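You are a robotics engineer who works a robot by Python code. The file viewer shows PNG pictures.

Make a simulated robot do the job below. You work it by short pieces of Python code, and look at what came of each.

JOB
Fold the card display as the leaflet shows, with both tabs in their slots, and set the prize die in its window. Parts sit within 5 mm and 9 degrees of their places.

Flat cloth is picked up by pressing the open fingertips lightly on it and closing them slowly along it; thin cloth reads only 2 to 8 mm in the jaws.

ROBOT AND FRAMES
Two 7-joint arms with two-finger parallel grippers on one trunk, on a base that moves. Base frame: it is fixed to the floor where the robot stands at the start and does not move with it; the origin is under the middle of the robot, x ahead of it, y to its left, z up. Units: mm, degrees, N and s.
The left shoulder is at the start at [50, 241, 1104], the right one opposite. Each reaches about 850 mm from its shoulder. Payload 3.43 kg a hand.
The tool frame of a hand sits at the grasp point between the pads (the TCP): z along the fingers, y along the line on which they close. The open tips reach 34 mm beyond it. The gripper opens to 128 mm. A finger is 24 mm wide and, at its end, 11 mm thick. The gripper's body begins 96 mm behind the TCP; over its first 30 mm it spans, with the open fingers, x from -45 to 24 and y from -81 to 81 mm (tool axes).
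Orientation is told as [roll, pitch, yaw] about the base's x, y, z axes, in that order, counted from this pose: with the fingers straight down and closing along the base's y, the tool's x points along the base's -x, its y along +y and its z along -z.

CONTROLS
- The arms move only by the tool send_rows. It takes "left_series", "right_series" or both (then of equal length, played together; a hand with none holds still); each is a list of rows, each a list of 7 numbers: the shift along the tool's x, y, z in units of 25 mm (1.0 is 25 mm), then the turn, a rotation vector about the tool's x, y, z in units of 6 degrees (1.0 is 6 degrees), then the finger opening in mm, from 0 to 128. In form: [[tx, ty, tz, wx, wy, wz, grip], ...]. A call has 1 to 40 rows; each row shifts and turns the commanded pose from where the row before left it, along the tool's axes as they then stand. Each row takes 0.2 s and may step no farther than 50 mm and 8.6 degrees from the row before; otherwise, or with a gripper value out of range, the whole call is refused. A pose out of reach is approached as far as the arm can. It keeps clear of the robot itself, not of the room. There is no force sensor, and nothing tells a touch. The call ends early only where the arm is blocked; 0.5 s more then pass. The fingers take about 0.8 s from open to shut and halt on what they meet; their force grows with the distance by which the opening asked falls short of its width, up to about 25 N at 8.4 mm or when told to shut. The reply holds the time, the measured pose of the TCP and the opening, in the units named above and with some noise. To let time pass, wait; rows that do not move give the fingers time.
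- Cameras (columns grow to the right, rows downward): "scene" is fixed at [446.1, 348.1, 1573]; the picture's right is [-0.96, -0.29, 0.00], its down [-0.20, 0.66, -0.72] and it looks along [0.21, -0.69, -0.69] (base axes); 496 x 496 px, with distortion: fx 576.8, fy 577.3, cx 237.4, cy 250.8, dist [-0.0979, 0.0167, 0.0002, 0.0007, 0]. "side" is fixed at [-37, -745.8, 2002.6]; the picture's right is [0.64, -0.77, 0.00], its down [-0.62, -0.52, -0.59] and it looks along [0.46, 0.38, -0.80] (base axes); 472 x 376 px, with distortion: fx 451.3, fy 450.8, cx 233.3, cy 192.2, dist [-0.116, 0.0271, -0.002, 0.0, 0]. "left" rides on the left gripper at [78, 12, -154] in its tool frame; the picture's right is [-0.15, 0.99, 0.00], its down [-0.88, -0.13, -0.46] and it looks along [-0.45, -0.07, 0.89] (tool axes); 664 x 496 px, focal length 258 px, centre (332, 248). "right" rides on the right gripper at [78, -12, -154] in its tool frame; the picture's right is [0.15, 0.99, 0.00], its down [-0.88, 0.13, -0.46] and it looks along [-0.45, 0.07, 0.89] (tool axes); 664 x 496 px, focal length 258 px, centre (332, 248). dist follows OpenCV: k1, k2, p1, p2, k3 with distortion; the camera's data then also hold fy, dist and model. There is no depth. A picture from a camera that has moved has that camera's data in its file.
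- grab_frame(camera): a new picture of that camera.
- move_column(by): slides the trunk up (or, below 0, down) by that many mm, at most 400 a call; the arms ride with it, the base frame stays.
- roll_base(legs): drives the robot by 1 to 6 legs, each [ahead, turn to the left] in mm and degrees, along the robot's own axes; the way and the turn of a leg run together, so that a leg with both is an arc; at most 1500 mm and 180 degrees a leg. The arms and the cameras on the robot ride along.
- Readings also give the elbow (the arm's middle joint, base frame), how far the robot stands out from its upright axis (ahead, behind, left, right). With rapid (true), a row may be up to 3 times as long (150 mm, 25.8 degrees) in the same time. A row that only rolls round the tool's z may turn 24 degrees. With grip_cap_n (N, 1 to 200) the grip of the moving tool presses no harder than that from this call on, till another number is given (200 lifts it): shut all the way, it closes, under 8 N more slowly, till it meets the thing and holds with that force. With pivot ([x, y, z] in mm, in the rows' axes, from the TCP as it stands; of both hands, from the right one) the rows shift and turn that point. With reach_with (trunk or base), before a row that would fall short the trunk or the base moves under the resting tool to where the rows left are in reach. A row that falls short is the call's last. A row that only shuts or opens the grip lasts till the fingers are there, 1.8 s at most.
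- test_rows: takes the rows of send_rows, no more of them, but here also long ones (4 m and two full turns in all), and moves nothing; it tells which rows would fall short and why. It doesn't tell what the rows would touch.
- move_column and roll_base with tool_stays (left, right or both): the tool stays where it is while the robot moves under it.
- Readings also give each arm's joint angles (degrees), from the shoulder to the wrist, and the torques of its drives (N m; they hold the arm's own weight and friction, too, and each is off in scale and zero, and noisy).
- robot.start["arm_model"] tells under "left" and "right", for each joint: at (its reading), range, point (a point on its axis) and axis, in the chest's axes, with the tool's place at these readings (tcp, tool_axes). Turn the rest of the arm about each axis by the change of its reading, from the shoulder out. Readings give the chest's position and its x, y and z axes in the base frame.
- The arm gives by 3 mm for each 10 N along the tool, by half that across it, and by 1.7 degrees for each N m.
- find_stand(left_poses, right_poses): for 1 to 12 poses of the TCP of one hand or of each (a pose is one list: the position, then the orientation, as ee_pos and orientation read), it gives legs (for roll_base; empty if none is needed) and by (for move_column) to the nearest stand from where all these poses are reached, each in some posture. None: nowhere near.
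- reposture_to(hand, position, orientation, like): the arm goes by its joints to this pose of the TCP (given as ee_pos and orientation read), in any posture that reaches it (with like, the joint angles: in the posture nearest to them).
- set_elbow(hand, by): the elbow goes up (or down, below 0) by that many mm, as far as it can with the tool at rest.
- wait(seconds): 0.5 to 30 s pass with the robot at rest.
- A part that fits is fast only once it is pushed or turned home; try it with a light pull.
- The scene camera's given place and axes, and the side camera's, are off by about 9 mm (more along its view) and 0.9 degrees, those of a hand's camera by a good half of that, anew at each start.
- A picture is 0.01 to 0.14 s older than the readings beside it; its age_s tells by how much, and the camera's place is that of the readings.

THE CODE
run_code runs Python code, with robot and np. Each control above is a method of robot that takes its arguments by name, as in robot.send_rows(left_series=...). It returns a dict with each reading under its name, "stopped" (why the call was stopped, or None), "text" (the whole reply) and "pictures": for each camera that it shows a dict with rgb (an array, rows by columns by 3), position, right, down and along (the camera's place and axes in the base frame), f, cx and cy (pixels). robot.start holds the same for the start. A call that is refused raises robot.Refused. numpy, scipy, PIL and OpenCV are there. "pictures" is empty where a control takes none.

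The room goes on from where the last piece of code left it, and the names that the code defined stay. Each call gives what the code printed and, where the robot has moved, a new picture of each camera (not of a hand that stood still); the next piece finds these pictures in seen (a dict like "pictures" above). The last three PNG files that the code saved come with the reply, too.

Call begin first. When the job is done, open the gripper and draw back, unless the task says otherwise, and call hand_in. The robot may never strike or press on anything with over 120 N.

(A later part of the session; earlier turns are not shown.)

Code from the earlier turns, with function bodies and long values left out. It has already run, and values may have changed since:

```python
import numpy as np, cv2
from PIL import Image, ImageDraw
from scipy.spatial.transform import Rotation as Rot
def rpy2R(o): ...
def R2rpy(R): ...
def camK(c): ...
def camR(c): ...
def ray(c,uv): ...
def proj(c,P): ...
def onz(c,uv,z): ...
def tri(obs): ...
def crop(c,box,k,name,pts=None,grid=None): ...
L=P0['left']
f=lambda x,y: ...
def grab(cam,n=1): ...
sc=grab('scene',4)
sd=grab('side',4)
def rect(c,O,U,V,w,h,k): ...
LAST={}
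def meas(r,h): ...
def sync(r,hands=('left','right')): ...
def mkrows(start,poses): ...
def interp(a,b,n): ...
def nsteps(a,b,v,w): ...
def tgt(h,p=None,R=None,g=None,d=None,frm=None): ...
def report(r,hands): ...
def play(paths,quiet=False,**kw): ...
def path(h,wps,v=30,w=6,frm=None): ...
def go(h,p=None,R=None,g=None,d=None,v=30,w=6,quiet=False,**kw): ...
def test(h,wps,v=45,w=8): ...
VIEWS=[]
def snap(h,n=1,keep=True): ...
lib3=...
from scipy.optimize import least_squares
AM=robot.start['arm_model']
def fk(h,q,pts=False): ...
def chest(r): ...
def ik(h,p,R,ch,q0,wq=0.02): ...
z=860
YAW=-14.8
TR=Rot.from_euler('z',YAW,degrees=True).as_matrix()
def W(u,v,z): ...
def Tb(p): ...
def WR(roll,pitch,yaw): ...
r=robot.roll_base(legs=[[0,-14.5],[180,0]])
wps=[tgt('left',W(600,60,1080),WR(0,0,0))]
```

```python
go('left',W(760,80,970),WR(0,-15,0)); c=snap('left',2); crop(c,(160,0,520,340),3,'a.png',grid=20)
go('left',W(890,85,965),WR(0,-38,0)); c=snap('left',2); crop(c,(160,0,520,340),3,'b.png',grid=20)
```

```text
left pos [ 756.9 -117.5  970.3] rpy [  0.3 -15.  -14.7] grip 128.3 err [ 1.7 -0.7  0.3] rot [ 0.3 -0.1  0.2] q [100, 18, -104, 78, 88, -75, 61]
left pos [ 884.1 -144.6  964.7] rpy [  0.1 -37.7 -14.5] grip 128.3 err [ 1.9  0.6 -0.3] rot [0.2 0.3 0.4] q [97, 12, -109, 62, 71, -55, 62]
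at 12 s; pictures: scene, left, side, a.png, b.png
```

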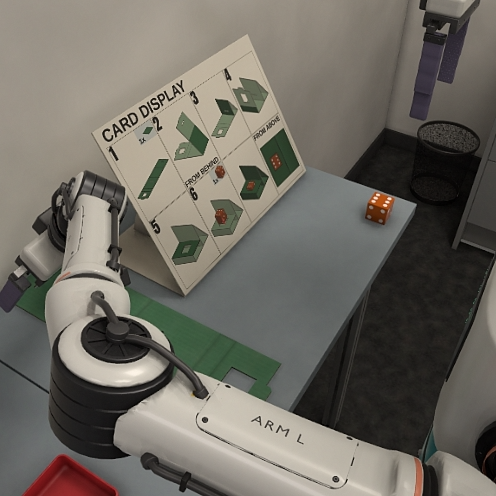

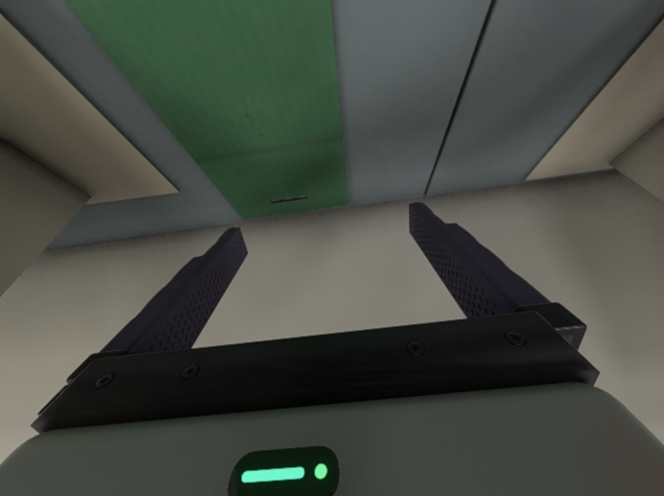

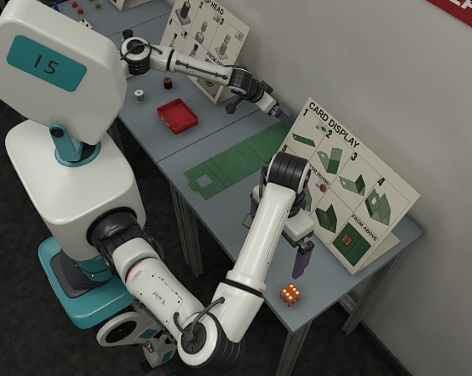

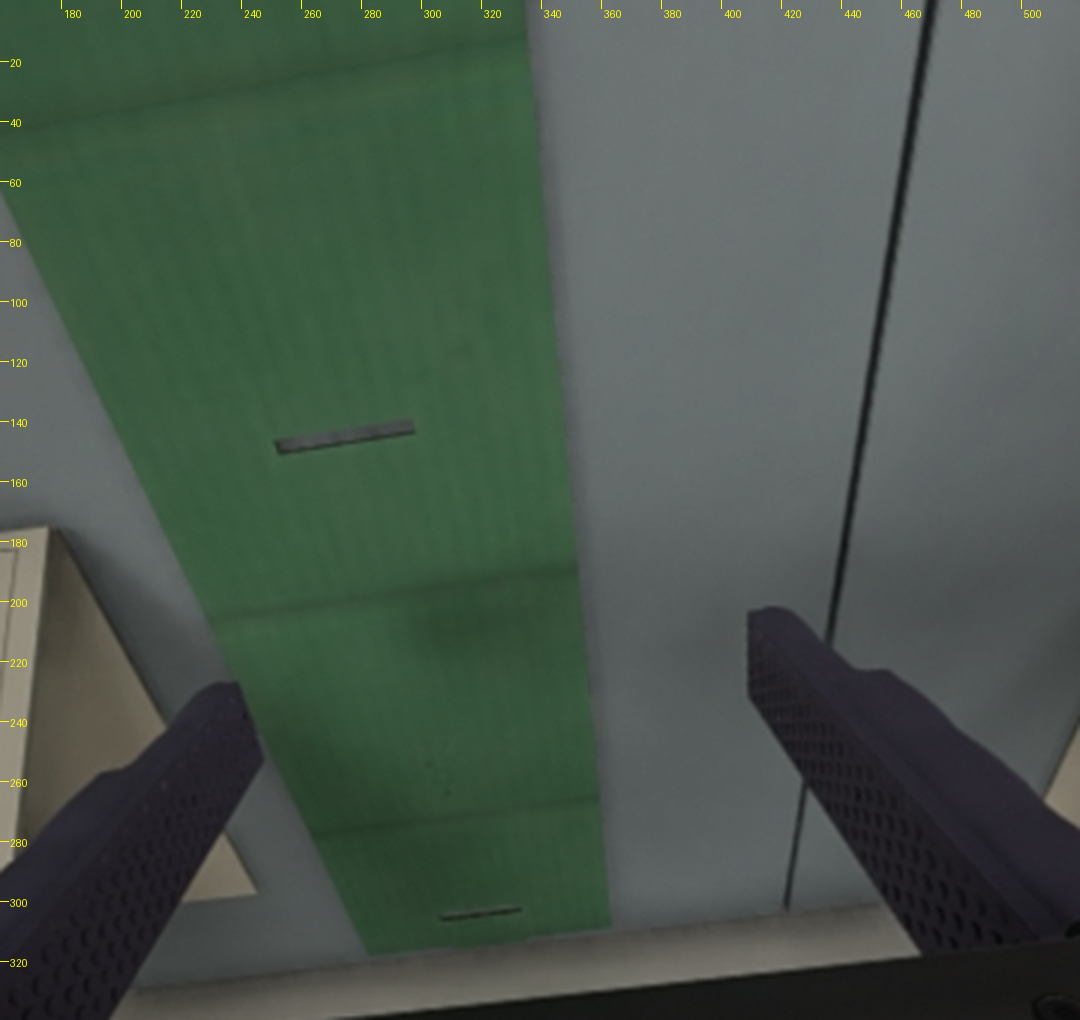

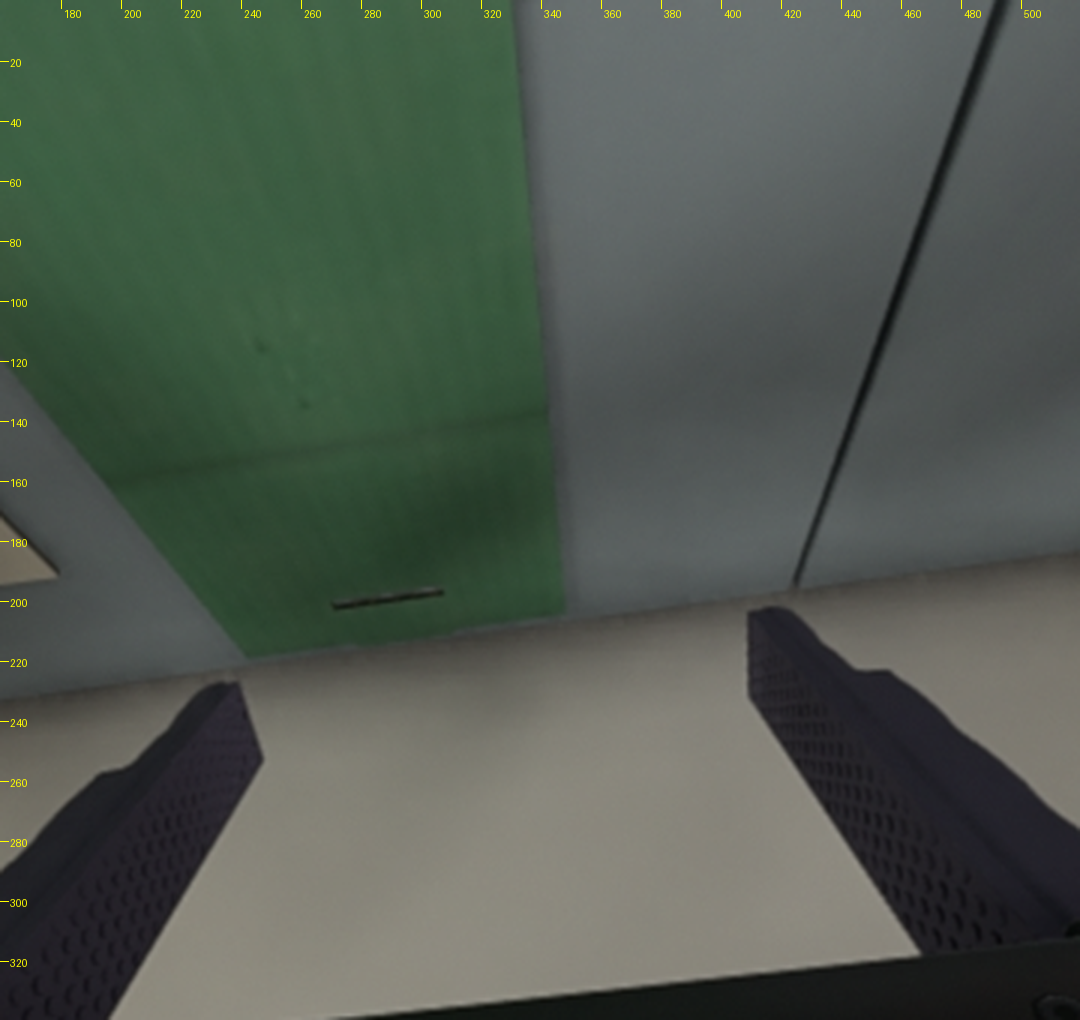

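```python
go('left',W(760,80,1000),WR(0,-10,0),quiet=True)
for p,o in [((690,70,930),(0,0,0)),((620,60,960),(0,0,50)),((630,70,960),(0,0,-50)),((620,100,960),(-25,0,-10)),((640,70,1000),(0,15,0))]:
    t=tgt('left',W(*p),WR(*o)); s=test('left',[t]); print(s)
    if s.startswith('every'):
        play({'left':path('left',[t])}); c=snap('left',2)
ims=[v['rgb'] for v in VIEWS[-5:]]
Image.fromarray(np.vstack([np.hstack(ims[:2]),np.hstack(ims[2:4])])).save('a.png')
```

```text
every row is in reach
left pos [ 684.9 -107.1  928.6] rpy [  0.1   0.1 -14.7] grip 128.3 err [-0.1  1.5 -1.4] rot [0.1 0.1 0.1] q [97, 18, -104, 80, 98, -80, 61]
every row is in reach
left pos [ 614.4 -100.1  959.7] rpy [ 0.2 -0.1 35.4] grip 128.3 err [-0.4  0.3 -0.3] rot [0.2 0.  0.2] q [104, 21, -104, 97, 102, -80, 124]
every row is in reach
left pos [627.7 -92.8 959.1] rpy [ -0.1  -0.1 -64.5] grip 128.3 err [ 0.7  0.5 -0.9] rot [-0.1  0.   0.3] q [98, 23, -98, 96, 97, -84, 22]
every row is in reach
left pos [626.7 -61.8 960.2] rpy [-25.2   0.2 -24.5] grip 128.3 err [ 1.7 -0.1  0.2] rot [-0.1  0.3  0.3] q [91, 44, -92, 103, 108, -70, 45]
every row is in reach
left pos [ 637.3  -95.1 1000.9] rpy [  0.   15.3 -14.9] grip 128.3 err [0.7 0.7 0.9] rot [ 0.1  0.3 -0.1] q [102, 17, -99, 76, 116, -96, 58]
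at 24 s; pictures: scene, left, side, a.png
```

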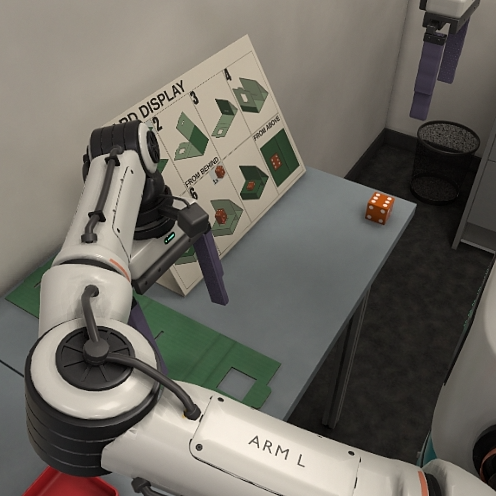

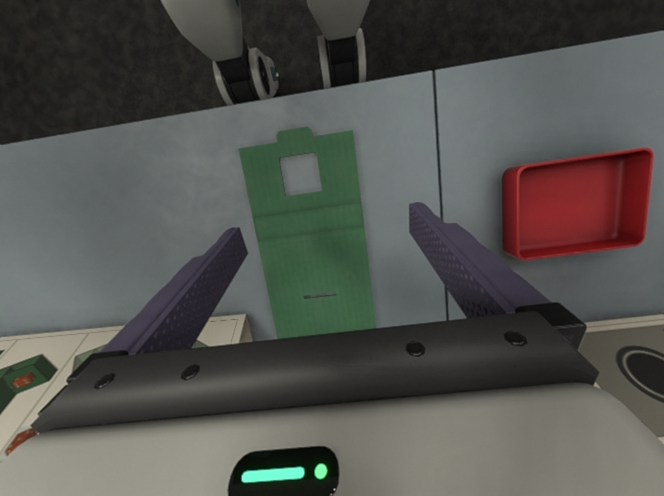

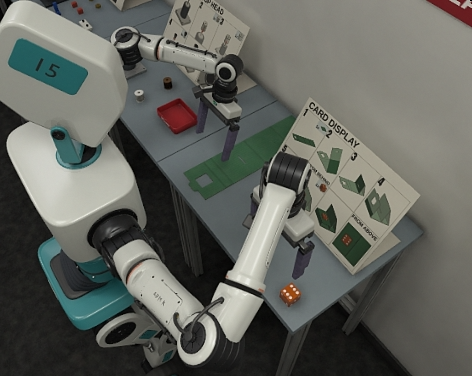

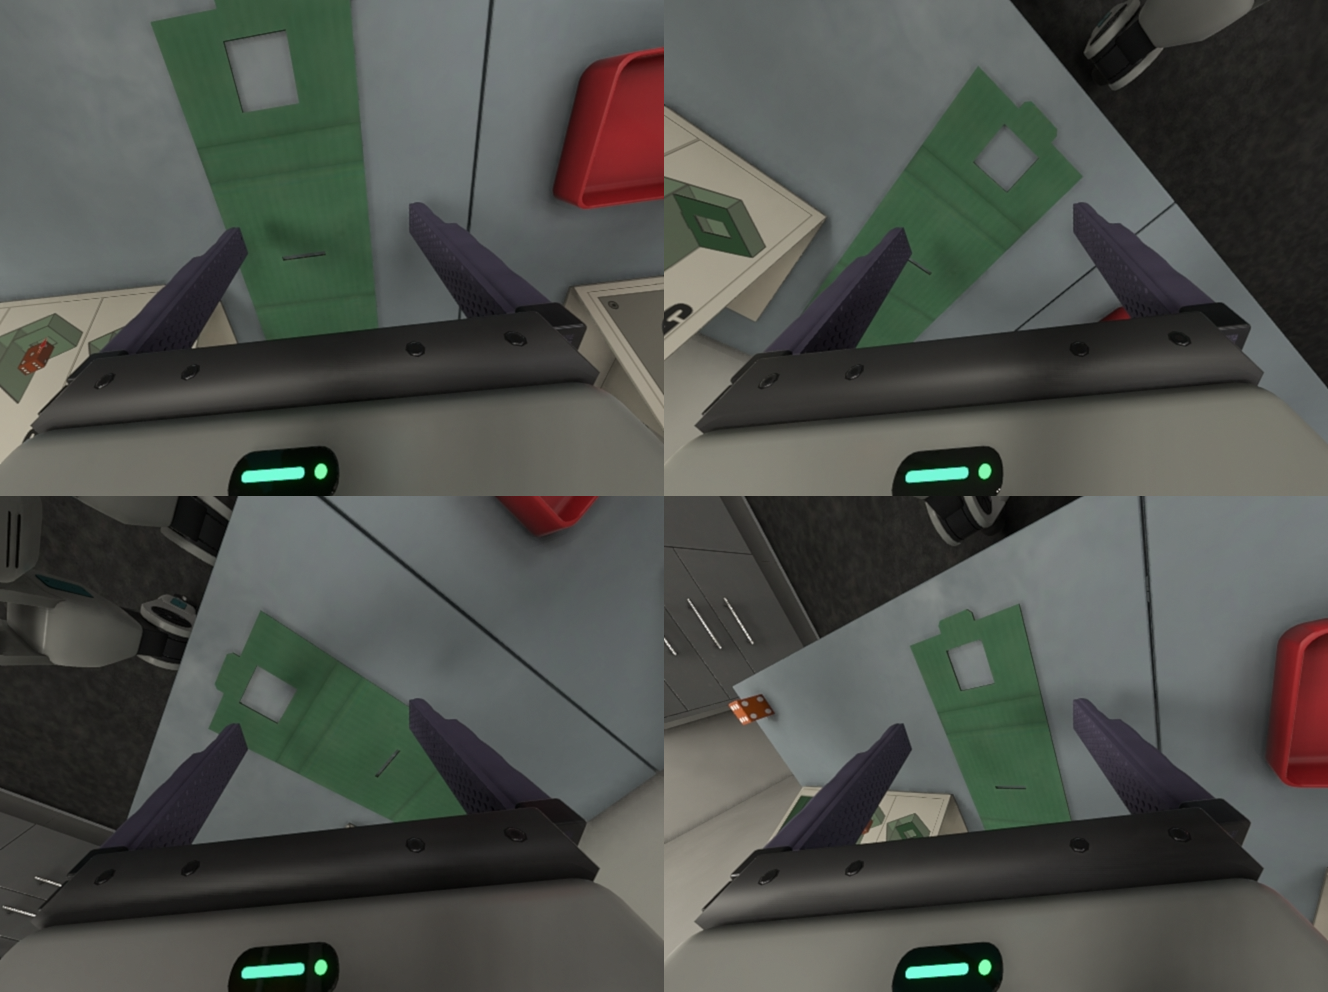

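```python
go('left',W(500,330,1080),WR(0,0,0))
for p,o in [((560,-380,1000),(0,0,0)),((560,-150,1050),(0,0,0)),((620,0,980),(0,0,0)),((680,40,930),(0,0,20)),((620,20,960),(0,0,60)),((620,20,960),(0,0,-35)),((620,-30,960),(25,0,10)),((760,70,980),(0,-15,15))]:
    t=tgt('right',W(*p),WR(*o)); s=test('right',[t]); print(p,o,s)
    if s.startswith('every'):
        play({'right':path('right',[t])}); c=snap('right',2)
ims=[v['rgb'] for v in VIEWS[-6:]]
Image.fromarray(np.vstack([np.hstack(ims[:2]),np.hstack(ims[2:4]),np.hstack(ims[4:6])])).save('a.png')
```

```text
left pos [ 567.6  191.  1079.6] rpy [ -0.1   0.  -14.8] grip 128.3 err [-0.1 -0.3 -0.4] rot [-0.1  0.  -0. ] q [119, 77, -93, 126, 110, -106, 51]
(560, -380, 1000) (0, 0, 0) every row is in reach
right pos [ 444.8 -507.6 1002. ] rpy [  0.    0.  -14.6] grip 127.9 err [0.4 2.8 2. ] rot [-0.  -0.   0.2] q [-26, 112, 25, 115, -73, 80, -147]
(560, -150, 1050) (0, 0, 0) every row is in reach
right pos [ 502.2 -286.5 1050.4] rpy [ -0.3   0.  -14.7] grip 127.9 err [-0.9  1.6  0.4] rot [-0.3  0.1  0.1] q [-45, 144, 58, 116, -58, 74, -114]
(620, 0, 980) (0, 0, 0) right hand would fall short: row 2, 3, 4 (row 2: joint 1, 2 at its end (1 is at the shoulder); short by 40.0 mm and 0.0 degrees; another posture of the arm reaches the last pose; with reach_with the robot looks for a place from which the rows are in reach)
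(680, 40, 930) (0, 0, 20) right hand would fall short: row 2, 3, 4, 5, 6 (row 2: joint 1, 2 at its end (1 is at the shoulder); short by 33.0 mm and 3.0 degrees; another posture of the arm reaches the last pose; with reach_with the robot looks for a place from which the rows are in reach)
(620, 20, 960) (0, 0, 60) right hand would fall short: row 3, 4, 5, 6, 7, 8 (row 3: joint 1, 2 at its end (1 is at the shoulder); short by 26.0 mm and 8.0 degrees; another posture of the arm reaches the last pose; with reach_with the robot looks for a place from which the rows are in reach)
(620, 20, 960) (0, 0, -35) right hand would fall short: row 2, 3, 4, 5 (row 2: joint 1, 2 at its end (1 is at the shoulder); short by 31.0 mm and 5.0 degrees; another posture of the arm reaches the last pose; with reach_with the robot looks for a place from which the rows are in reach)
(620, -30, 960) (25, 0, 10) right hand would fall short: row 4 (row 4: joint 1, 2 at its end (1 is at the shoulder); short by 41.0 mm and 7.0 degrees; another posture of the arm reaches the last pose; with reach_with the robot looks for a place from which the rows are in reach)
(760, 70, 980) (0, -15, 15) right hand would fall short: row 2, 3, 4, 5, 6, 7 (row 2: joint 1, 2 at its end (1 is at the shoulder); short by 31.0 mm and 2.0 degrees; another posture of the arm reaches the last pose; with reach_with the robot looks for a place from which the rows are in reach)
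at 31 s; pictures: scene, right, left, side, a.png
```

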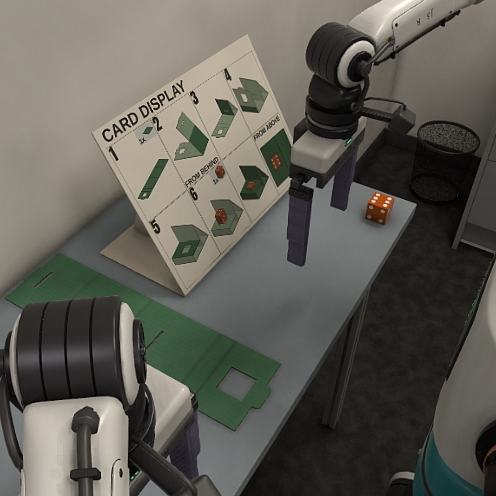

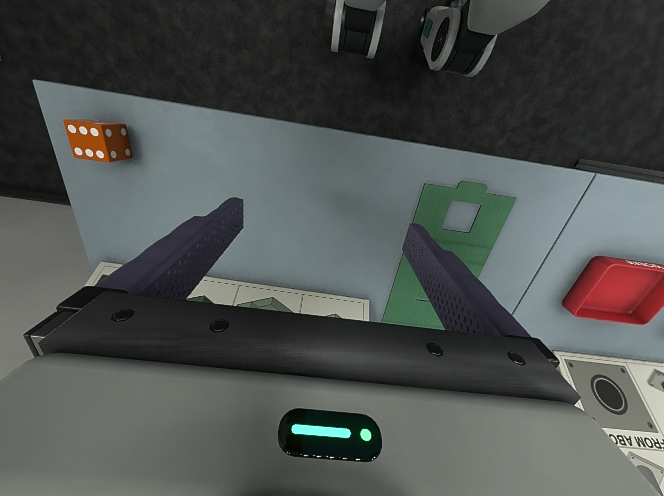

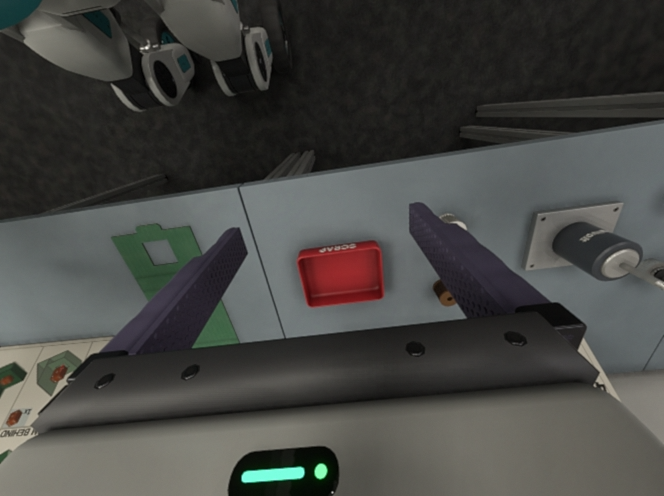

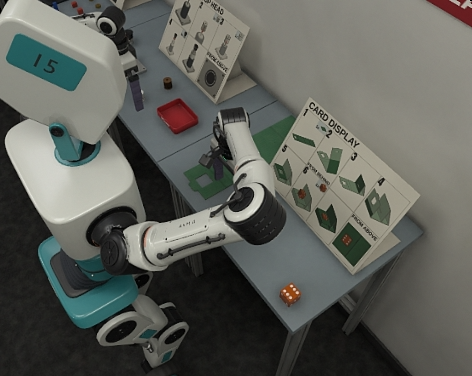

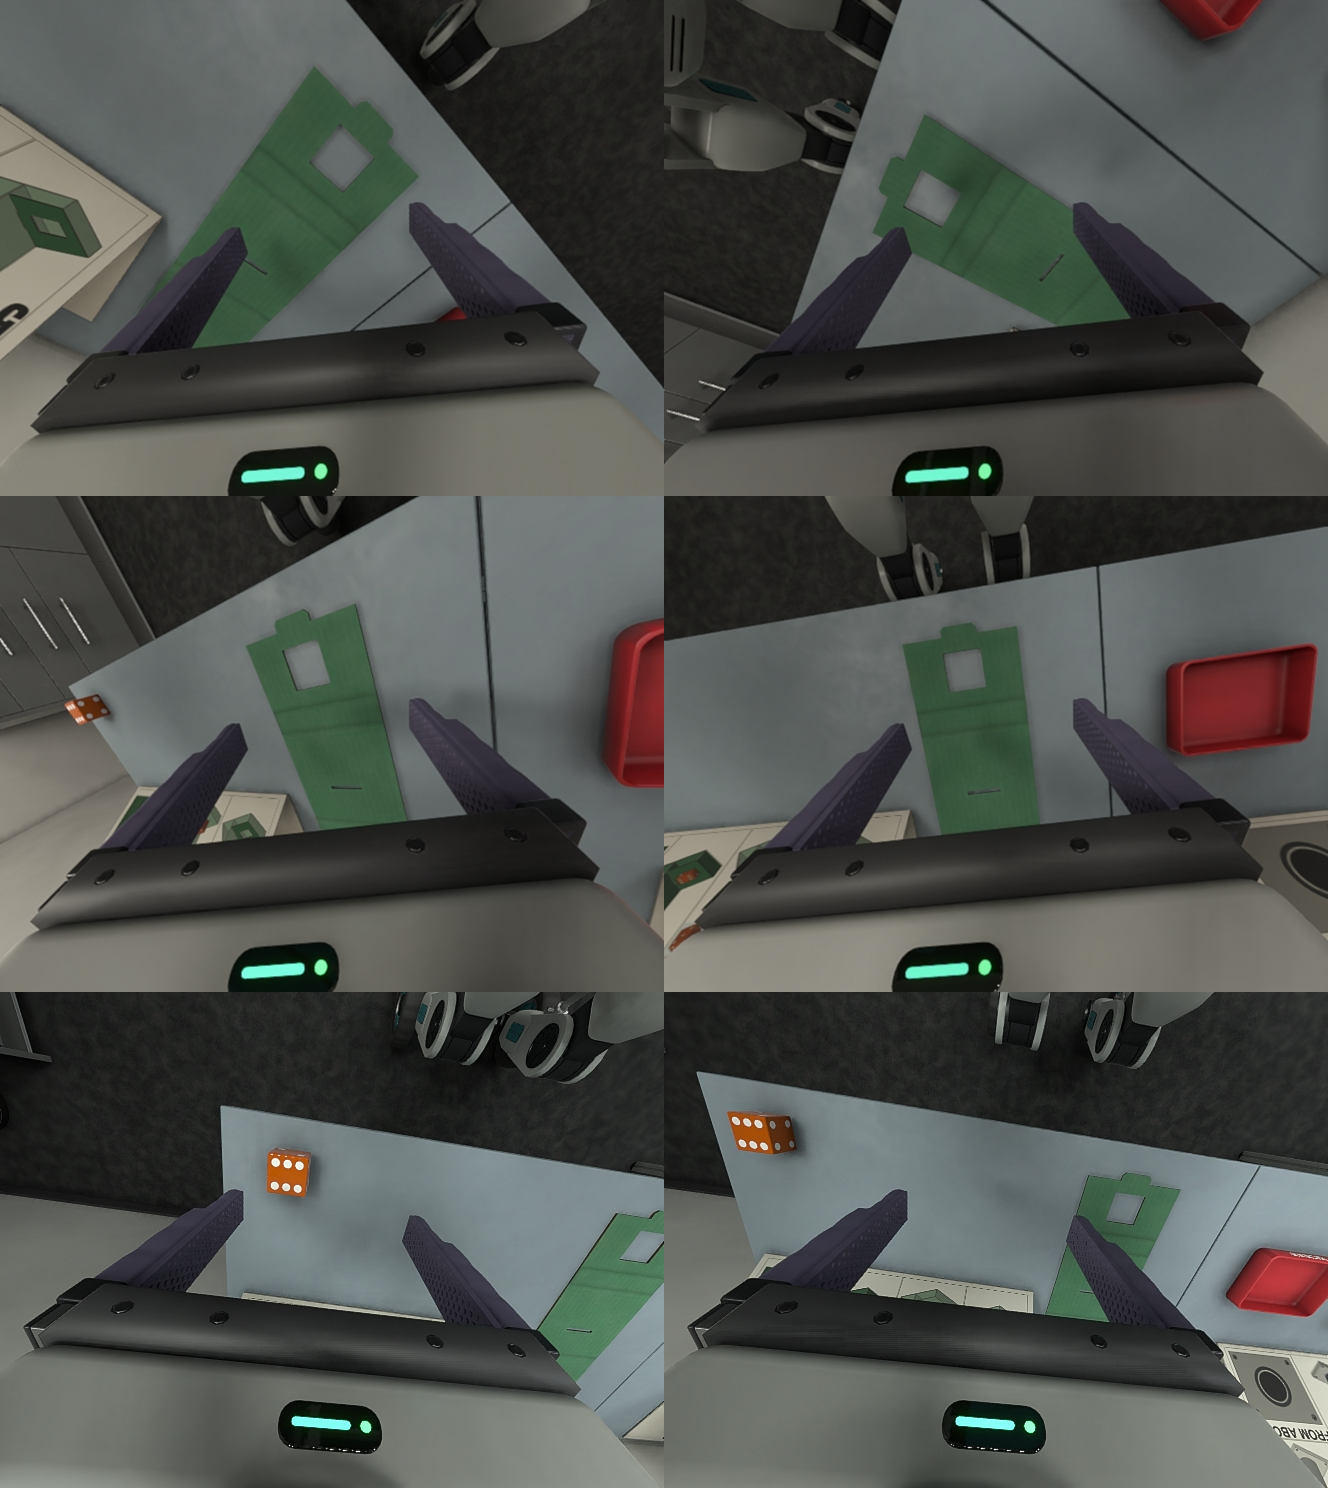

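```python
r=LAST['r']; ch=chest(r)
p=W(540,-150,1080);R=WR(0,0,0)
for q0 in ([105,40,100,105,-100,85,-60],[105,40,100,105,-100,-85,-60],[105,40,100,105,100,85,60],[60,60,60,105,-100,85,-100]):
    q,e=ik('right',p,R,ch,q0); print(q,e, Tb(ch[0]+ch[1]@fk('right',q,True)[2][3]))
print(Tb(r['right_elbow']),Tb(r['left_elbow']))
```

```text
[ 153.4  -22.5  146.5  112.2 -130.4  -80.7  -48.6] 109.24818238809573 [ 375.2 -131.1 1434.3]
[ 153.4  -22.5  146.5  112.2 -130.4  -80.7  -48.6] 109.24818012211092 [ 375.2 -131.1 1434.3]
[153.4 -22.5 146.5 112.1  49.7  80.7 131.4] 109.3569799324393 [ 375.4 -131.1 1434.2]
[ -38.2  143.8   57.   117.9  -52.8   75.5 -115.1] 0.015520109289714324 [ 400.9 -409.  1379.4]
[ 425.5 -406.5 1361.3] [ 305.5  539.2 1225.9]
at 31 s; pictures: none, as the robot has not moved
```

```python
for h in ('left','right'):
    ax=[]
    for i in range(7):
        q=np.zeros(7);q[i]=1
        ax.append(np.degrees(Rot.from_matrix(fk(h,q)[1]@fk(h,np.zeros(7))[1].T).as_rotvec()))
    print(h,np.round(ax,1).tolist())
rng=np.random.default_rng(0)
def postures(h,p,R,ch,n=30):
    rg=np.array(AM[h]['range']);out=[]
    for i in range(n):
        q0=rg[:,0]+(rg[:,1]-rg[:,0])*rng.uniform(.1,.9,7)
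        q,e=ik(h,p,R,ch,q0,wq=0.005)
        if e<1: out.append((q,Tb(ch[0]+ch[1]@fk(h,q,True)[2][3]),np.min(np.minimum(q-rg[:,0],rg[:,1]-q))))
    return sorted(out,key=lambda x:-x[2])
for o in postures('right',p,R,ch): print(o)
```

```text
left [[0.0, -1.0, -0.0], [1.0, -0.0, -0.0], [0.0, 0.0, 1.0], [-0.0, -1.0, 0.0], [0.0, 0.0, 1.0], [0.0, -1.0, 0.0], [0.0, 0.0, 1.0]]
right [[0.0, -1.0, 0.0], [-1.0, -0.0, -0.0], [0.0, -0.0, -1.0], [0.0, -1.0, -0.0], [0.0, 0.0, -1.0], [0.0, -1.0, -0.0], [0.0, 0.0, -1.0]]
(array([ 108.7,   42.6,  -84.5,  117.9,  -69.2,   99.2, -102.1]), array([ 459.8, -434.6, 1260.9]), np.float64(15.79114934263842))
(array([ 95. ,  40.2, -68.7, 117.9, -74.5, 109.5, -98.6]), array([ 478.8, -424.9, 1210.6]), np.float64(5.463795134510519))
(array([-39.2, 143.3,  58.3, 117.9, 126.5, -76.3,  65.5]), array([ 403.2, -411.1, 1375.5]), np.float64(3.6964203534667774))
(array([-65.5, 137.2,  88.8, 117.9, 113.2, -95.1,  76.2]), array([ 451.1, -435.2, 1281.4]), np.float64(0.500000000744734))
(array([ 89.1,  38.1, -61.9, 117.9, -76.9, 114.5, -97.3]), array([ 486.4, -416.5, 1187.4]), np.float64(0.5000000000010658))
(array([ -33.7,  146.5,   51.5,  117.9,  -49.3,   71.8, -118.2]), array([ 389.9, -397.6, 1397.2]), np.float64(0.5000000000000284))
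(array([ 89.1,  38.1, -61.9, 117.9, -76.9, 114.5, -97.3]), array([ 486.4, -416.5, 1187.4]), np.float64(0.5000000000000142))
(array([  89.2,   38.1,  -61.9,  117.9,  103.1, -114.5,   82.7]), array([ 486.4, -416.6, 1187.5]), np.float64(0.5000000000000142))
(array([  89.2,   38.1,  -61.9,  117.9,  103.1, -114.5,   82.7]), array([ 486.4, -416.6, 1187.5]), np.float64(0.5000000000000142))
(array([  89.2,   38.1,  -61.9,  117.9,  103.1, -114.5,   82.7]), array([ 486.4, -416.6, 1187.5]), np.float64(0.5000000000000142))
(array([  89.2,   38.1,  -61.9,  117.9,  103.1, -114.5,   82.7]), array([ 486.4, -416.6, 1187.5]), np.float64(0.5000000000000142))
at 31 s; pictures: none, as the robot has not moved
```

```python
go('right',W(520,-300,1130),WR(0,0,0))
p=W(540,-250,1110);R=WR(0,0,0)
q,e=ik('right',p,R,ch,[115,60,-90,120,110,-100,60]);print(q,e)
try:
    r=robot.reposture_to(hand='right',position=p.tolist(),orientation=R2rpy(R).tolist(),like=q.tolist()); print(r['text']); sync(r,['right'])
except robot.Refused as e: print('refused',e)
```

```text
right pos [ 427.2 -423.7 1130.9] rpy [  0.2  -0.1 -14.5] grip 127.9 err [ 1.1 -0.8  0.9] rot [ 0.2 -0.1  0.3] q [-28, 116, 54, 118, -58, 98, -132]
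[ 117.4   59.2  -89.3  117.6  114.2 -104.5   61.8] 0.0009704472930647222
clock: 37.9
left_ee_pos: [567.8, 190.8, 1079.4]
left_orientation: [0.0, 0.1, -14.8]
left_grip_width: 128.3
left_joint angles: [117.8, 77.1, -92.1, 125.6, 110.2, -106.4, 51.1]
left_joint torques: [6.37, -3.05, 4.87, -1.17, 0.17, -0.06, 0.14]
left_elbow: [434.3, 445.1, 1226.5]
right_ee_pos: [459.0, -379.6, 1109.8]
right_orientation: [0.2, 0.0, -14.9]
right_grip_width: 127.9
right_joint angles: [113.4, 59.3, -85.2, 117.8, 112.9, -105.9, 62.6]
right_joint torques: [6.78, -2.63, 6.41, -2.47, 0.06, -0.04, -0.18]
right_elbow: [253.7, -579.8, 1258.0]
trunk travel left (down, up): [-353.0, 48.0]
robot x, y, heading: [171.5, -46.1, -14.4]
stands out: [406.0, 280.0, 602.0, 560.0]
chest position: [173.5, -44.8, 1184.0]
chest axes: [[0.9678, -0.2516, -0.0001], [0.2516, 0.9678, -0.0001], [0.0001, 0.0, 1.0]]
at 38 s; pictures: scene, right, side
```

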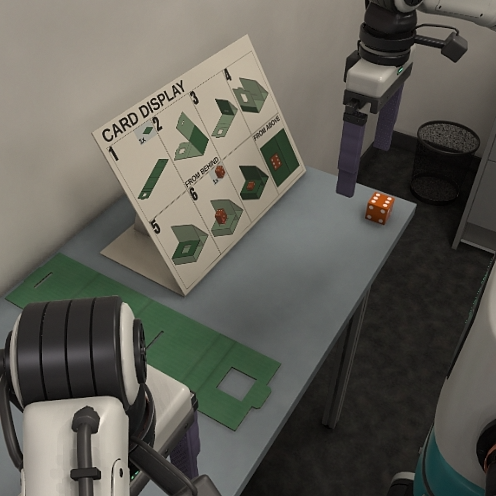

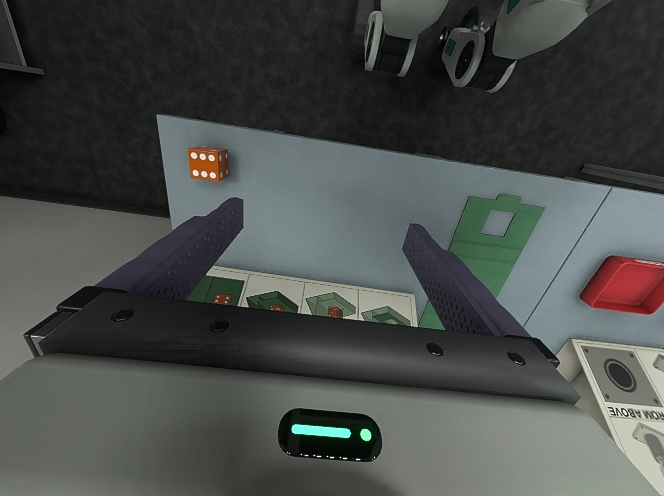

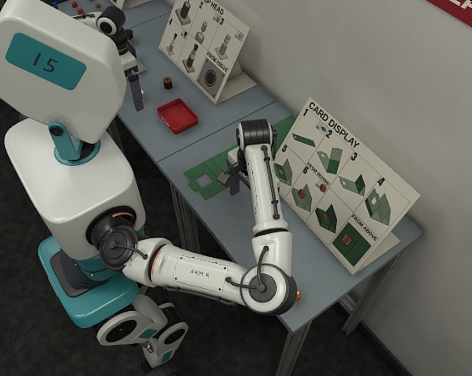

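```python
n0=len(VIEWS)
for p,o in [((600,0,1020),(0,0,0)),((660,30,935),(0,0,10)),((610,20,960),(0,0,55)),((620,20,960),(0,0,-45)),((620,-20,960),(25,0,10)),((620,20,1000),(0,15,0))]:
    t=tgt('right',W(*p),WR(*o)); s=test('right',[t]); print(p,o,s)
    if s.startswith('every'):
        play({'right':path('right',[t])}); c=snap('right',2)
ims=[v['rgb'] for v in VIEWS[-6:]]
Image.fromarray(np.vstack([np.hstack(ims[:2]),np.hstack(ims[2:4]),np.hstack(ims[4:6])])).save('a.png')
```

```text
(600, 0, 1020) (0, 0, 0) every row is in reach
right pos [ 579.  -153.8 1019.3] rpy [  0.    0.2 -14.8] grip 127.9 err [-1.1 -0.5 -0.7] rot [0.1 0.2 0. ] q [104, 14, -93, 94, 103, -90, 80]
(660, 30, 935) (0, 0, 10) every row is in reach
right pos [ 644.7 -138.6  935.3] rpy [-0.1  0.1 -4.8] grip 127.9 err [-1.1  1.   0.3] rot [-0.1  0.1  0. ] q [95, 5, -98, 75, 97, -84, 60]
(610, 20, 960) (0, 0, 55) every row is in reach
right pos [ 594.3 -135.5  959.6] rpy [-0.3  0.  40.3] grip 127.9 err [-0.6  1.  -0.4] rot [-0.2 -0.2  0.1] q [97, 10, -96, 90, 97, -85, 25]
(620, 20, 960) (0, 0, -45) every row is in reach
right pos [ 602.9 -139.   959.4] rpy [ -0.4  -0.1 -60. ] grip 127.9 err [-1.6  0.  -0.6] rot [-0.3  0.3 -0.2] q [98, 9, -98, 87, 99, -84, 123]
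(620, -20, 960) (25, 0, 10) every row is in reach
right pos [ 594.1 -177.8  959. ] rpy [25.1 -0.1 -4.5] grip 127.9 err [-0.2 -0.1 -1. ] rot [ 0.1 -0.1  0.3] q [88, 32, -89, 100, 102, -69, 55]
(620, 20, 1000) (0, 15, 0) every row is in reach
right pos [ 602.  -138.3  999.2] rpy [ -0.3  15.4 -14.5] grip 127.9 err [-2.5  0.7 -0.8] rot [-0.2  0.5  0.4] q [98, 4, -94, 70, 113, -96, 66]
at 51 s; pictures: scene, right, side, a.png
```

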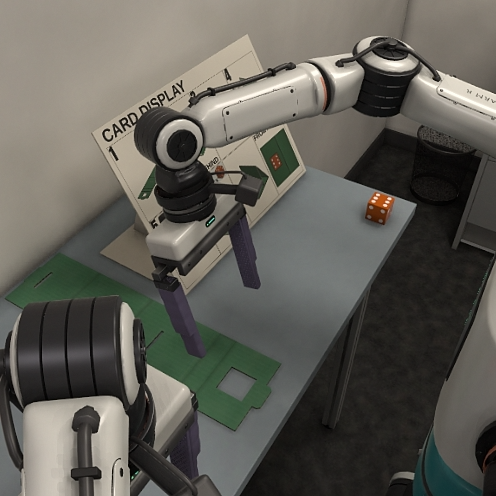

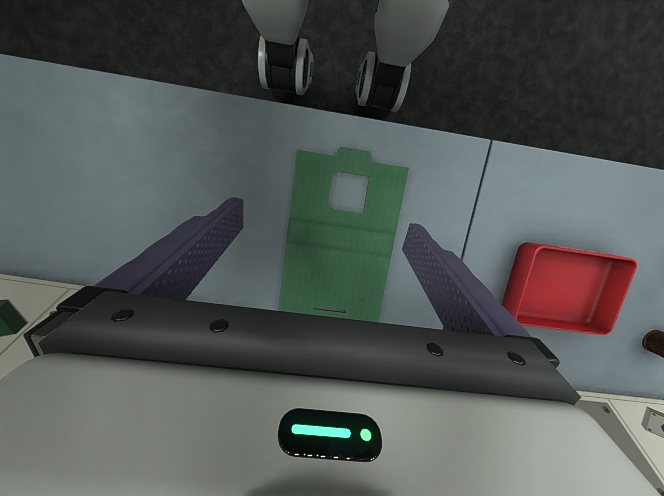

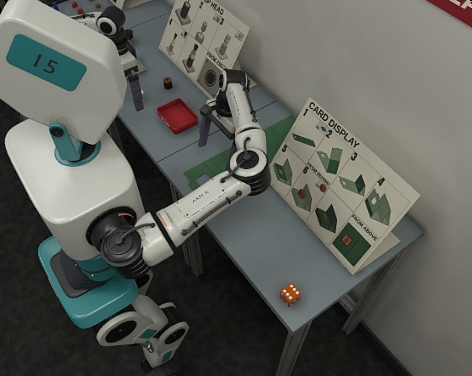

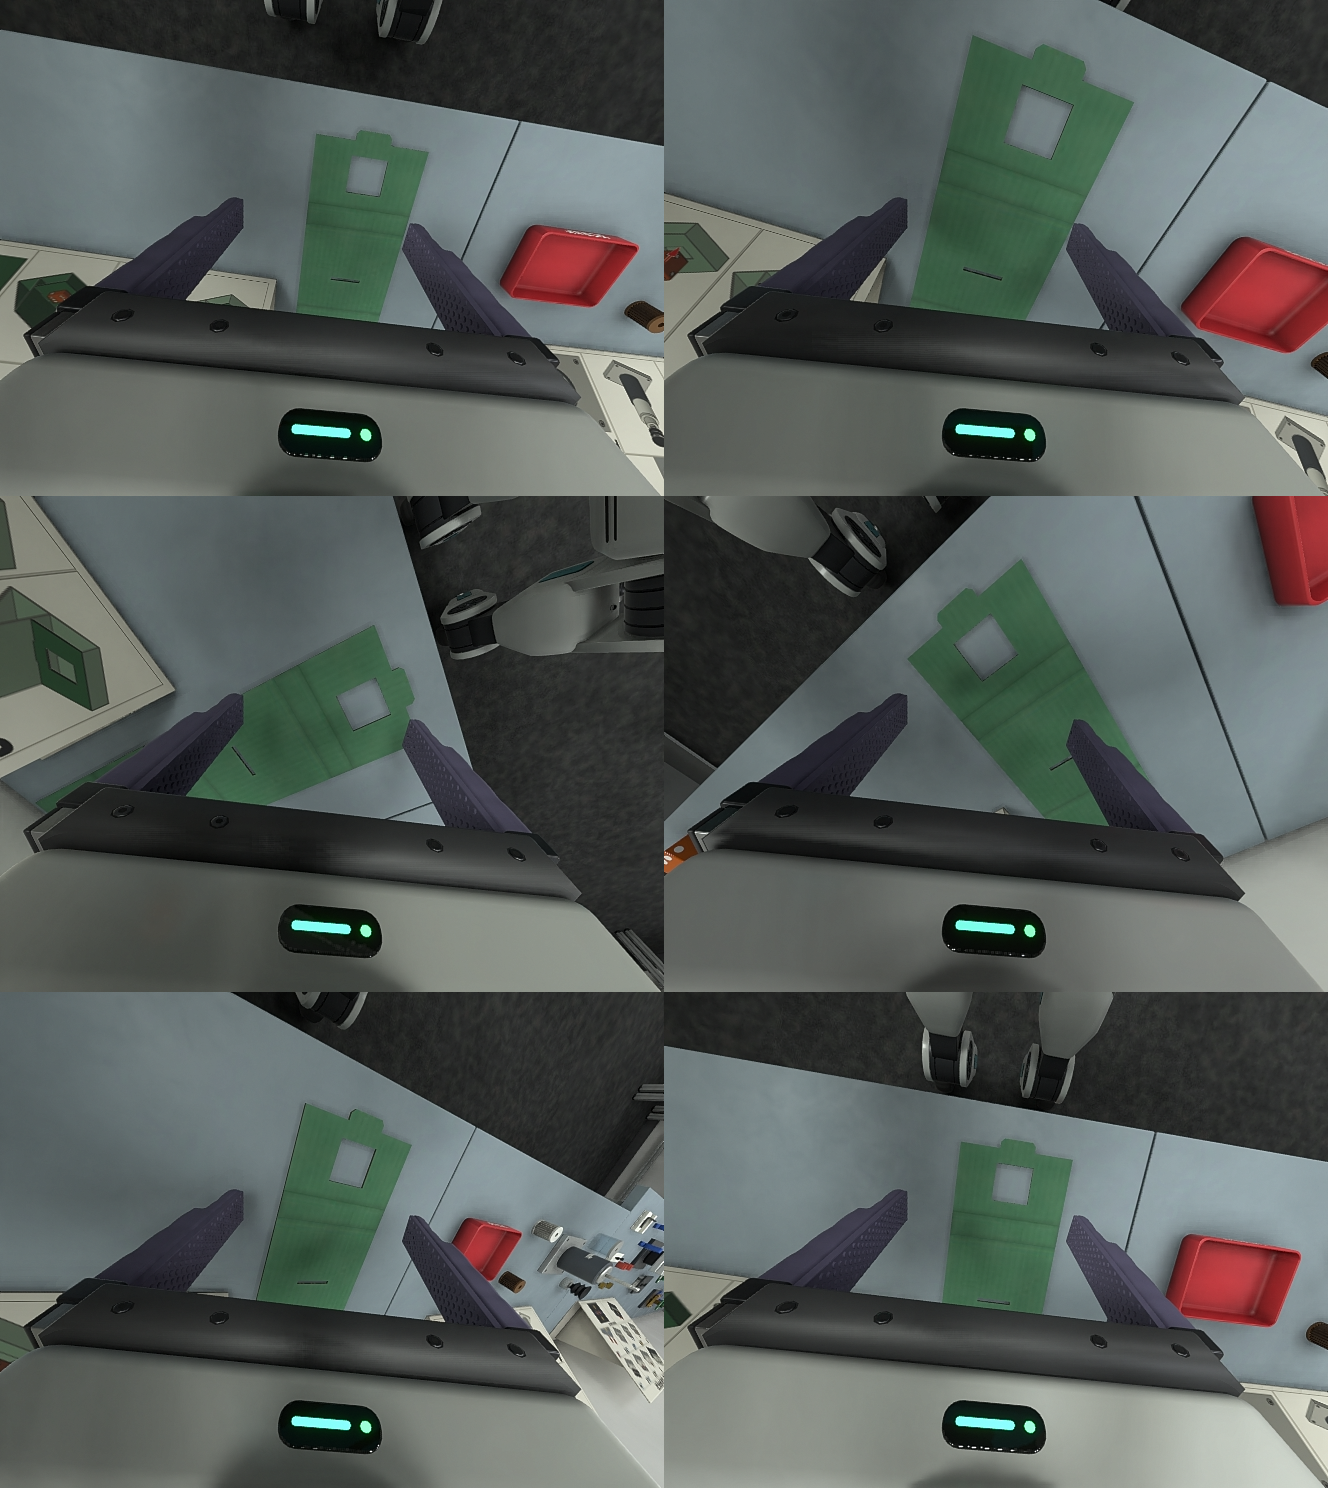

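```python
lib4=r'''
from scipy.ndimage import map_coordinates, gaussian_filter
CAL={k:np.zeros(6) for k in ('left','right','scene','side')}
def corr(c,x=None,name=None):
    x=CAL[name or c['name']] if x is None else x
    R=camR(c); d=dict(c)
    d['position']=np.array(c['position'])+R.T@x[:3]
    R2=Rot.from_rotvec(np.radians(x[3:])).as_matrix()@R
    d['right'],d['down'],d['along']=R2; return d
def fproj(c,P):
    Q=(P-np.array(c['position']))@camR(c).T
    x=Q[:,0]/Q[:,2];y=Q[:,1]/Q[:,2]
    if 'dist' in c:
        d=c['dist'];r2=x*x+y*y;s=1+d[0]*r2+d[1]*r2*r2
        x,y=x*s+2*d[2]*x*y+d[3]*(r2+2*x*x),y*s+d[2]*(r2+2*y*y)+2*d[3]*x*y
    o=np.c_[c['f']*x+c['cx'],c.get('fy',c['f'])*y+c['cy']]
    o[Q[:,2]<10]=-999
    return o
def green(c):
    im=c['rgb'].astype(float); return im[...,1]-(im[...,0]+im[...,2])/2
def findedges(c,A,B,rad):
    # A: edge points 3D, B: points a little outside; returns measured pixel, normal, ok
    if 'G' not in c: c['G']=gaussian_filter(green(c),0.5); c['Y']=c['rgb'].astype(float).mean(2)
    return None
def search(c,a,n,rad,miny=45):
    if 'G' not in c: c['G']=gaussian_filter(green(c),0.5); c['Y']=c['rgb'].astype(float).mean(2)
    H,Wd=c['G'].shape
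    ts=np.arange(-rad-3,rad+3.01,.25); out=np.full(len(a),np.nan)
    X=a[:,None,:]+ts[None,:,None]*n[:,None,:]
    ins=(X[...,0].min(1)>0)&(X[...,0].max(1)<Wd-1)&(X[...,1].min(1)>0)&(X[...,1].max(1)<H-1)
    G=map_coordinates(c['G'],[X[...,1],X[...,0]],order=1,mode='nearest'); Y=map_coordinates(c['Y'],[X[...,1],X[...,0]],order=1,mode='nearest')
    for i in np.where(ins)[0]:
        g=G[i]; d=g[:-20]-g[20:]; k=np.argmax(d)
        gi,go_=g[k],g[k+20]
        if gi<14 or go_>8 or go_<-4 or Y[i,k+20]<miny: continue
        mid=(gi+go_)/2; seg=g[k:k+21]; j=np.where((seg[:-1]>=mid)&(seg[1:]<mid))[0]
        if len(j)==0: continue
        j=j[0]; out[i]=ts[k+j]+.25*(seg[j]-mid)/(seg[j]-seg[j+1])
    return out
'''
open('lib4.py','w').write(lib4); exec(lib4)
sc['name']='scene'; sd['name']='side'
ALL=VIEWS+[sc,sd]
names=['u0','v0','yaw','z','w','L','tl','tw','w0','w1','ww']
x0=np.array([560,48,0,852,130,462,13,41,13,56,43.])
def edges(m):
    u0,v0,yaw,z,w,Lc,tl,tw,w0,w1,ww=m
    E=[]
    for sg in (1,-1):
        for f_ in np.linspace(.015,.985,50): E.append((f_*Lc,sg*w/2,0,sg))
        for f_ in np.linspace(.45,.9,5): E.append((0,sg*w/2*f_,-1,0)); E.append((Lc,sg*w/2*f_,1,0))
        for f_ in np.linspace(.2,.8,5): E.append((w0+(w1-w0)*f_,sg*ww/2,0,-sg))
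        E.append((-tl*.4,sg*tw/2,0,sg))
    for f_ in np.linspace(-.3,.3,5): E.append((w0,f_*ww,1,0));E.append((w1,f_*ww,-1,0));E.append((-tl,f_*tw,-1,0))
    E=np.array(E);Rz=Rot.from_euler('z',YAW+yaw,degrees=True).as_matrix()
    A=np.c_[E[:,:2],np.zeros(len(E))]@Rz.T+W(u0,v0,z)
    T=np.c_[-E[:,3],E[:,2],np.zeros(len(E))]@Rz.T; N=np.c_[E[:,2:],np.zeros(len(E))]@Rz.T
    return A,T,N
def normals(c,A,T,N):
    a=fproj(c,A);t=fproj(c,A+T)-a;n=np.c_[t[:,1],-t[:,0]];n/=np.linalg.norm(n,axis=1)[:,None]+1e-9
    sg=np.sign(((fproj(c,A+N)-a)*n).sum(1)); return a,n*sg[:,None]
CN=['left','right','scene','side']
x=np.r_[x0,np.zeros(24),np.zeros(6*len(VIEWS))]
def cams(x):
    out=[]
    for i,c in enumerate(ALL):
        k=CN.index(c['name']); d=x[11+6*k:17+6*k].copy()
        if i<len(VIEWS): d=d+x[35+6*i:41+6*i]
        out.append(corr(c,d))
    return out
sig=np.r_[np.tile([4,4,4,.5,.5,.5],2),np.tile([9,9,12,.9,.9,.9],2),np.tile([.3,.3,.3,.06,.06,.06],len(VIEWS))]
for it,rad in enumerate([12,8,5,3,2]):
    A,T,N=edges(x[:11]);obs=[]
    for c0,c in zip(ALL,cams(x)):
        a,n=normals(c,A,T,N); d=search(c0,a,n,rad); ok=~np.isnan(d)
        obs.append((ok,(a+n*np.nan_to_num(d)[:,None])[ok],n[ok]))
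    def res(x):
        A,_,_=edges(x[:11])
        rr=[((fproj(c,A[ok])-m)*n).sum(1)/.4 for c,(ok,m,n) in zip(cams(x),obs)]
        rr=np.concatenate(rr); s=3 if it<2 else 1.5
        rr=np.sign(rr)*s*np.sqrt(np.log1p((rr/s)**2))
        return np.r_[rr*.5,x[11:]/sig]
    s=least_squares(res,x,max_nfev=8);x=s.x
    print(rad,dict(zip(names,x[:11].round(2).tolist())),np.sqrt(np.mean(s.fun**2))*.8,sum(o[0].sum() for o in obs))
np.set_printoptions(precision=2,suppress=True)
print(x[11:35].reshape(4,6)); print(np.abs(x[35:].reshape(-1,6)).max(0))
print(np.sqrt(np.diag(np.linalg.inv(s.jac.T@s.jac)))[:35])
```

```text
12 {'u0': 548.02, 'v0': 42.41, 'yaw': -0.11, 'z': 858.67, 'w': 131.24, 'L': 457.74, 'tl': 12.63, 'tw': 40.95, 'w0': 12.5, 'w1': 55.42, 'ww': 43.56} 0.5610227784128081 1548
8 {'u0': 541.13, 'v0': 43.76, 'yaw': 0.18, 'z': 864.13, 'w': 129.69, 'L': 452.59, 'tl': 11.19, 'tw': 40.16, 'w0': 16.16, 'w1': 59.22, 'ww': 43.06} 0.3148580300895274 1962
5 {'u0': 541.09, 'v0': 43.76, 'yaw': 0.18, 'z': 864.18, 'w': 129.67, 'L': 452.51, 'tl': 11.16, 'tw': 39.89, 'w0': 16.22, 'w1': 59.28, 'ww': 43.05} 0.23498397365722387 2038
3 {'u0': 541.09, 'v0': 43.76, 'yaw': 0.18, 'z': 864.18, 'w': 129.67, 'L': 452.52, 'tl': 11.16, 'tw': 39.88, 'w0': 16.23, 'w1': 59.28, 'ww': 43.05} 0.2167491129517639 2026
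2 {'u0': 541.09, 'v0': 43.76, 'yaw': 0.18, 'z': 864.18, 'w': 129.67, 'L': 452.52, 'tl': 11.16, 'tw': 39.88, 'w0': 16.23, 'w1': 59.28, 'ww': 43.05} 0.2133891299323727 2025
[[ 3.85 -1.59  0.99  0.13 -0.43  0.14]
 [ 3.97  4.43 -0.84 -0.33 -0.38  0.14]
 [14.35 -0.63  2.12  0.   -0.13  0.06]
 [-0.66  0.5   2.49  0.4   0.19 -0.27]]
[0.59 0.52 0.24 0.11 0.14 0.05]
[0.29 0.26 0.05 0.61 0.18 0.71 0.1  0.31 0.1  0.14 0.15 0.46 0.52 0.61
 0.06 0.07 0.07 0.4  0.57 0.59 0.08 0.06 0.06 3.18 5.26 2.25 0.32 0.21
 0.11 7.58 7.81 6.34 0.3  0.29 0.21]
at 51 s; pictures: none, as the robot has not moved
```

```python
for k,n in enumerate(CN): CAL[n]=x[11+6*k:17+6*k].copy()
XBA=x.copy(); CC=cams(x)
Rz=Rot.from_euler('z',YAW+x[2],degrees=True).as_matrix(); O=W(x[0],x[1],x[3]); ZT=x[3]
def ruler(im,k,s0,t0,step=10):
    I=Image.fromarray(im);D=ImageDraw.Draw(I)
    for s_ in range(int(np.ceil(s0/step))*step,int(s0+im.shape[1]/k),step):
        X=(s_-s0)*k;D.line([X,0,X,6],fill=(255,255,0))
        if s_%(2*step)==0:D.text((X-8,8),str(s_),fill=(255,255,0))
    for t_ in range(int(np.ceil(t0/step))*step,int(t0+im.shape[0]/k),step):
        Y=(t_-t0)*k;D.line([0,Y,6,Y],fill=(255,255,0))
        if t_%(2*step)==0:D.text((8,Y-5),str(t_),fill=(255,255,0))
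    return np.array(I)
print([(i,c['name'],Tb(c['position']).round()) for i,c in enumerate(CC)])
ims=[ruler(rect(CC[i],O-20*Rz[:,0]-75*Rz[:,1],Rz[:,0],Rz[:,1],490,150,3),3,-20,-75) for i in (6,7,8,len(CC)-2)]
Image.fromarray(np.vstack(ims)).save('a.png')
for i in (6,7,8,len(CC)-2):
    im=rect(CC[i],O-20*Rz[:,1],Rz[:,0],Rz[:,1],470,60,4).astype(float)[...,1].mean(0)
    from scipy.signal import find_peaks
    d=gaussian_filter(im,16)-gaussian_filter(im,3); pk,_=find_peaks(d,height=1.0); print(i,pk/4,d[pk].round(1))
```

```text
[(0, 'left', array([ 286.,   74., 1325.])), (1, 'right', array([ 337., -331., 1251.])), (2, 'left', array([ 474.,    1., 1405.])), (3, 'right', array([ 422., -403., 1330.])), (4, 'left', array([ 524.,   77., 1231.])), (5, 'left', array([ 564.,   67., 1113.])), (6, 'left', array([ 647.,   96., 1098.])), (7, 'left', array([ 737.,  101., 1039.])), (8, 'left', array([ 611.,   86., 1081.])), (9, 'left', array([ 559.,   11., 1113.])), (10, 'left', array([ 592.,  141., 1112.])), (11, 'left', array([ 558.,  192., 1092.])), (12, 'left', array([ 605.,   88., 1168.])), (13, 'right', array([ 485., -385., 1160.])), (14, 'right', array([ 484., -156., 1209.])), (15, 'right', array([ 525.,   -7., 1176.])), (16, 'right', array([ 586.,   10., 1092.])), (17, 'right', array([ 571.,  -45., 1117.])), (18, 'right', array([ 561.,   69., 1117.])), (19, 'right', array([ 558., -104., 1098.])), (20, 'right', array([ 587.,   14., 1171.])), (21, 'scene', array([ 331.,  441., 1572.])), (22, 'side', array([ 155., -729., 2000.]))]
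6 [ 88.75 105.75 187.   240.   354.25 428.25 451.   460.5 ] [13.5  4.2 11.   3.6  2.3  9.7  1.4  1.3]
7 [251.75 354.   427.75 450.75 460.  ] [14.3  2.9 13.2  1.1  2. ]
8 [ 16.5   60.25  77.5  105.25 186.25 239.5  291.   417.75] [12.7  3.8  5.3  4.3 12.5  3.7 15.7  8.4]
21 [ 15.    59.    77.75 105.75 187.   240.   354.   428.25 452.   460.25
 463.5 ] [ 4.7 14.   5.7  4.8 17.9  4.5  3.2 14.8  2.5  2.3  2.3]
at 51 s; pictures: a.png
```

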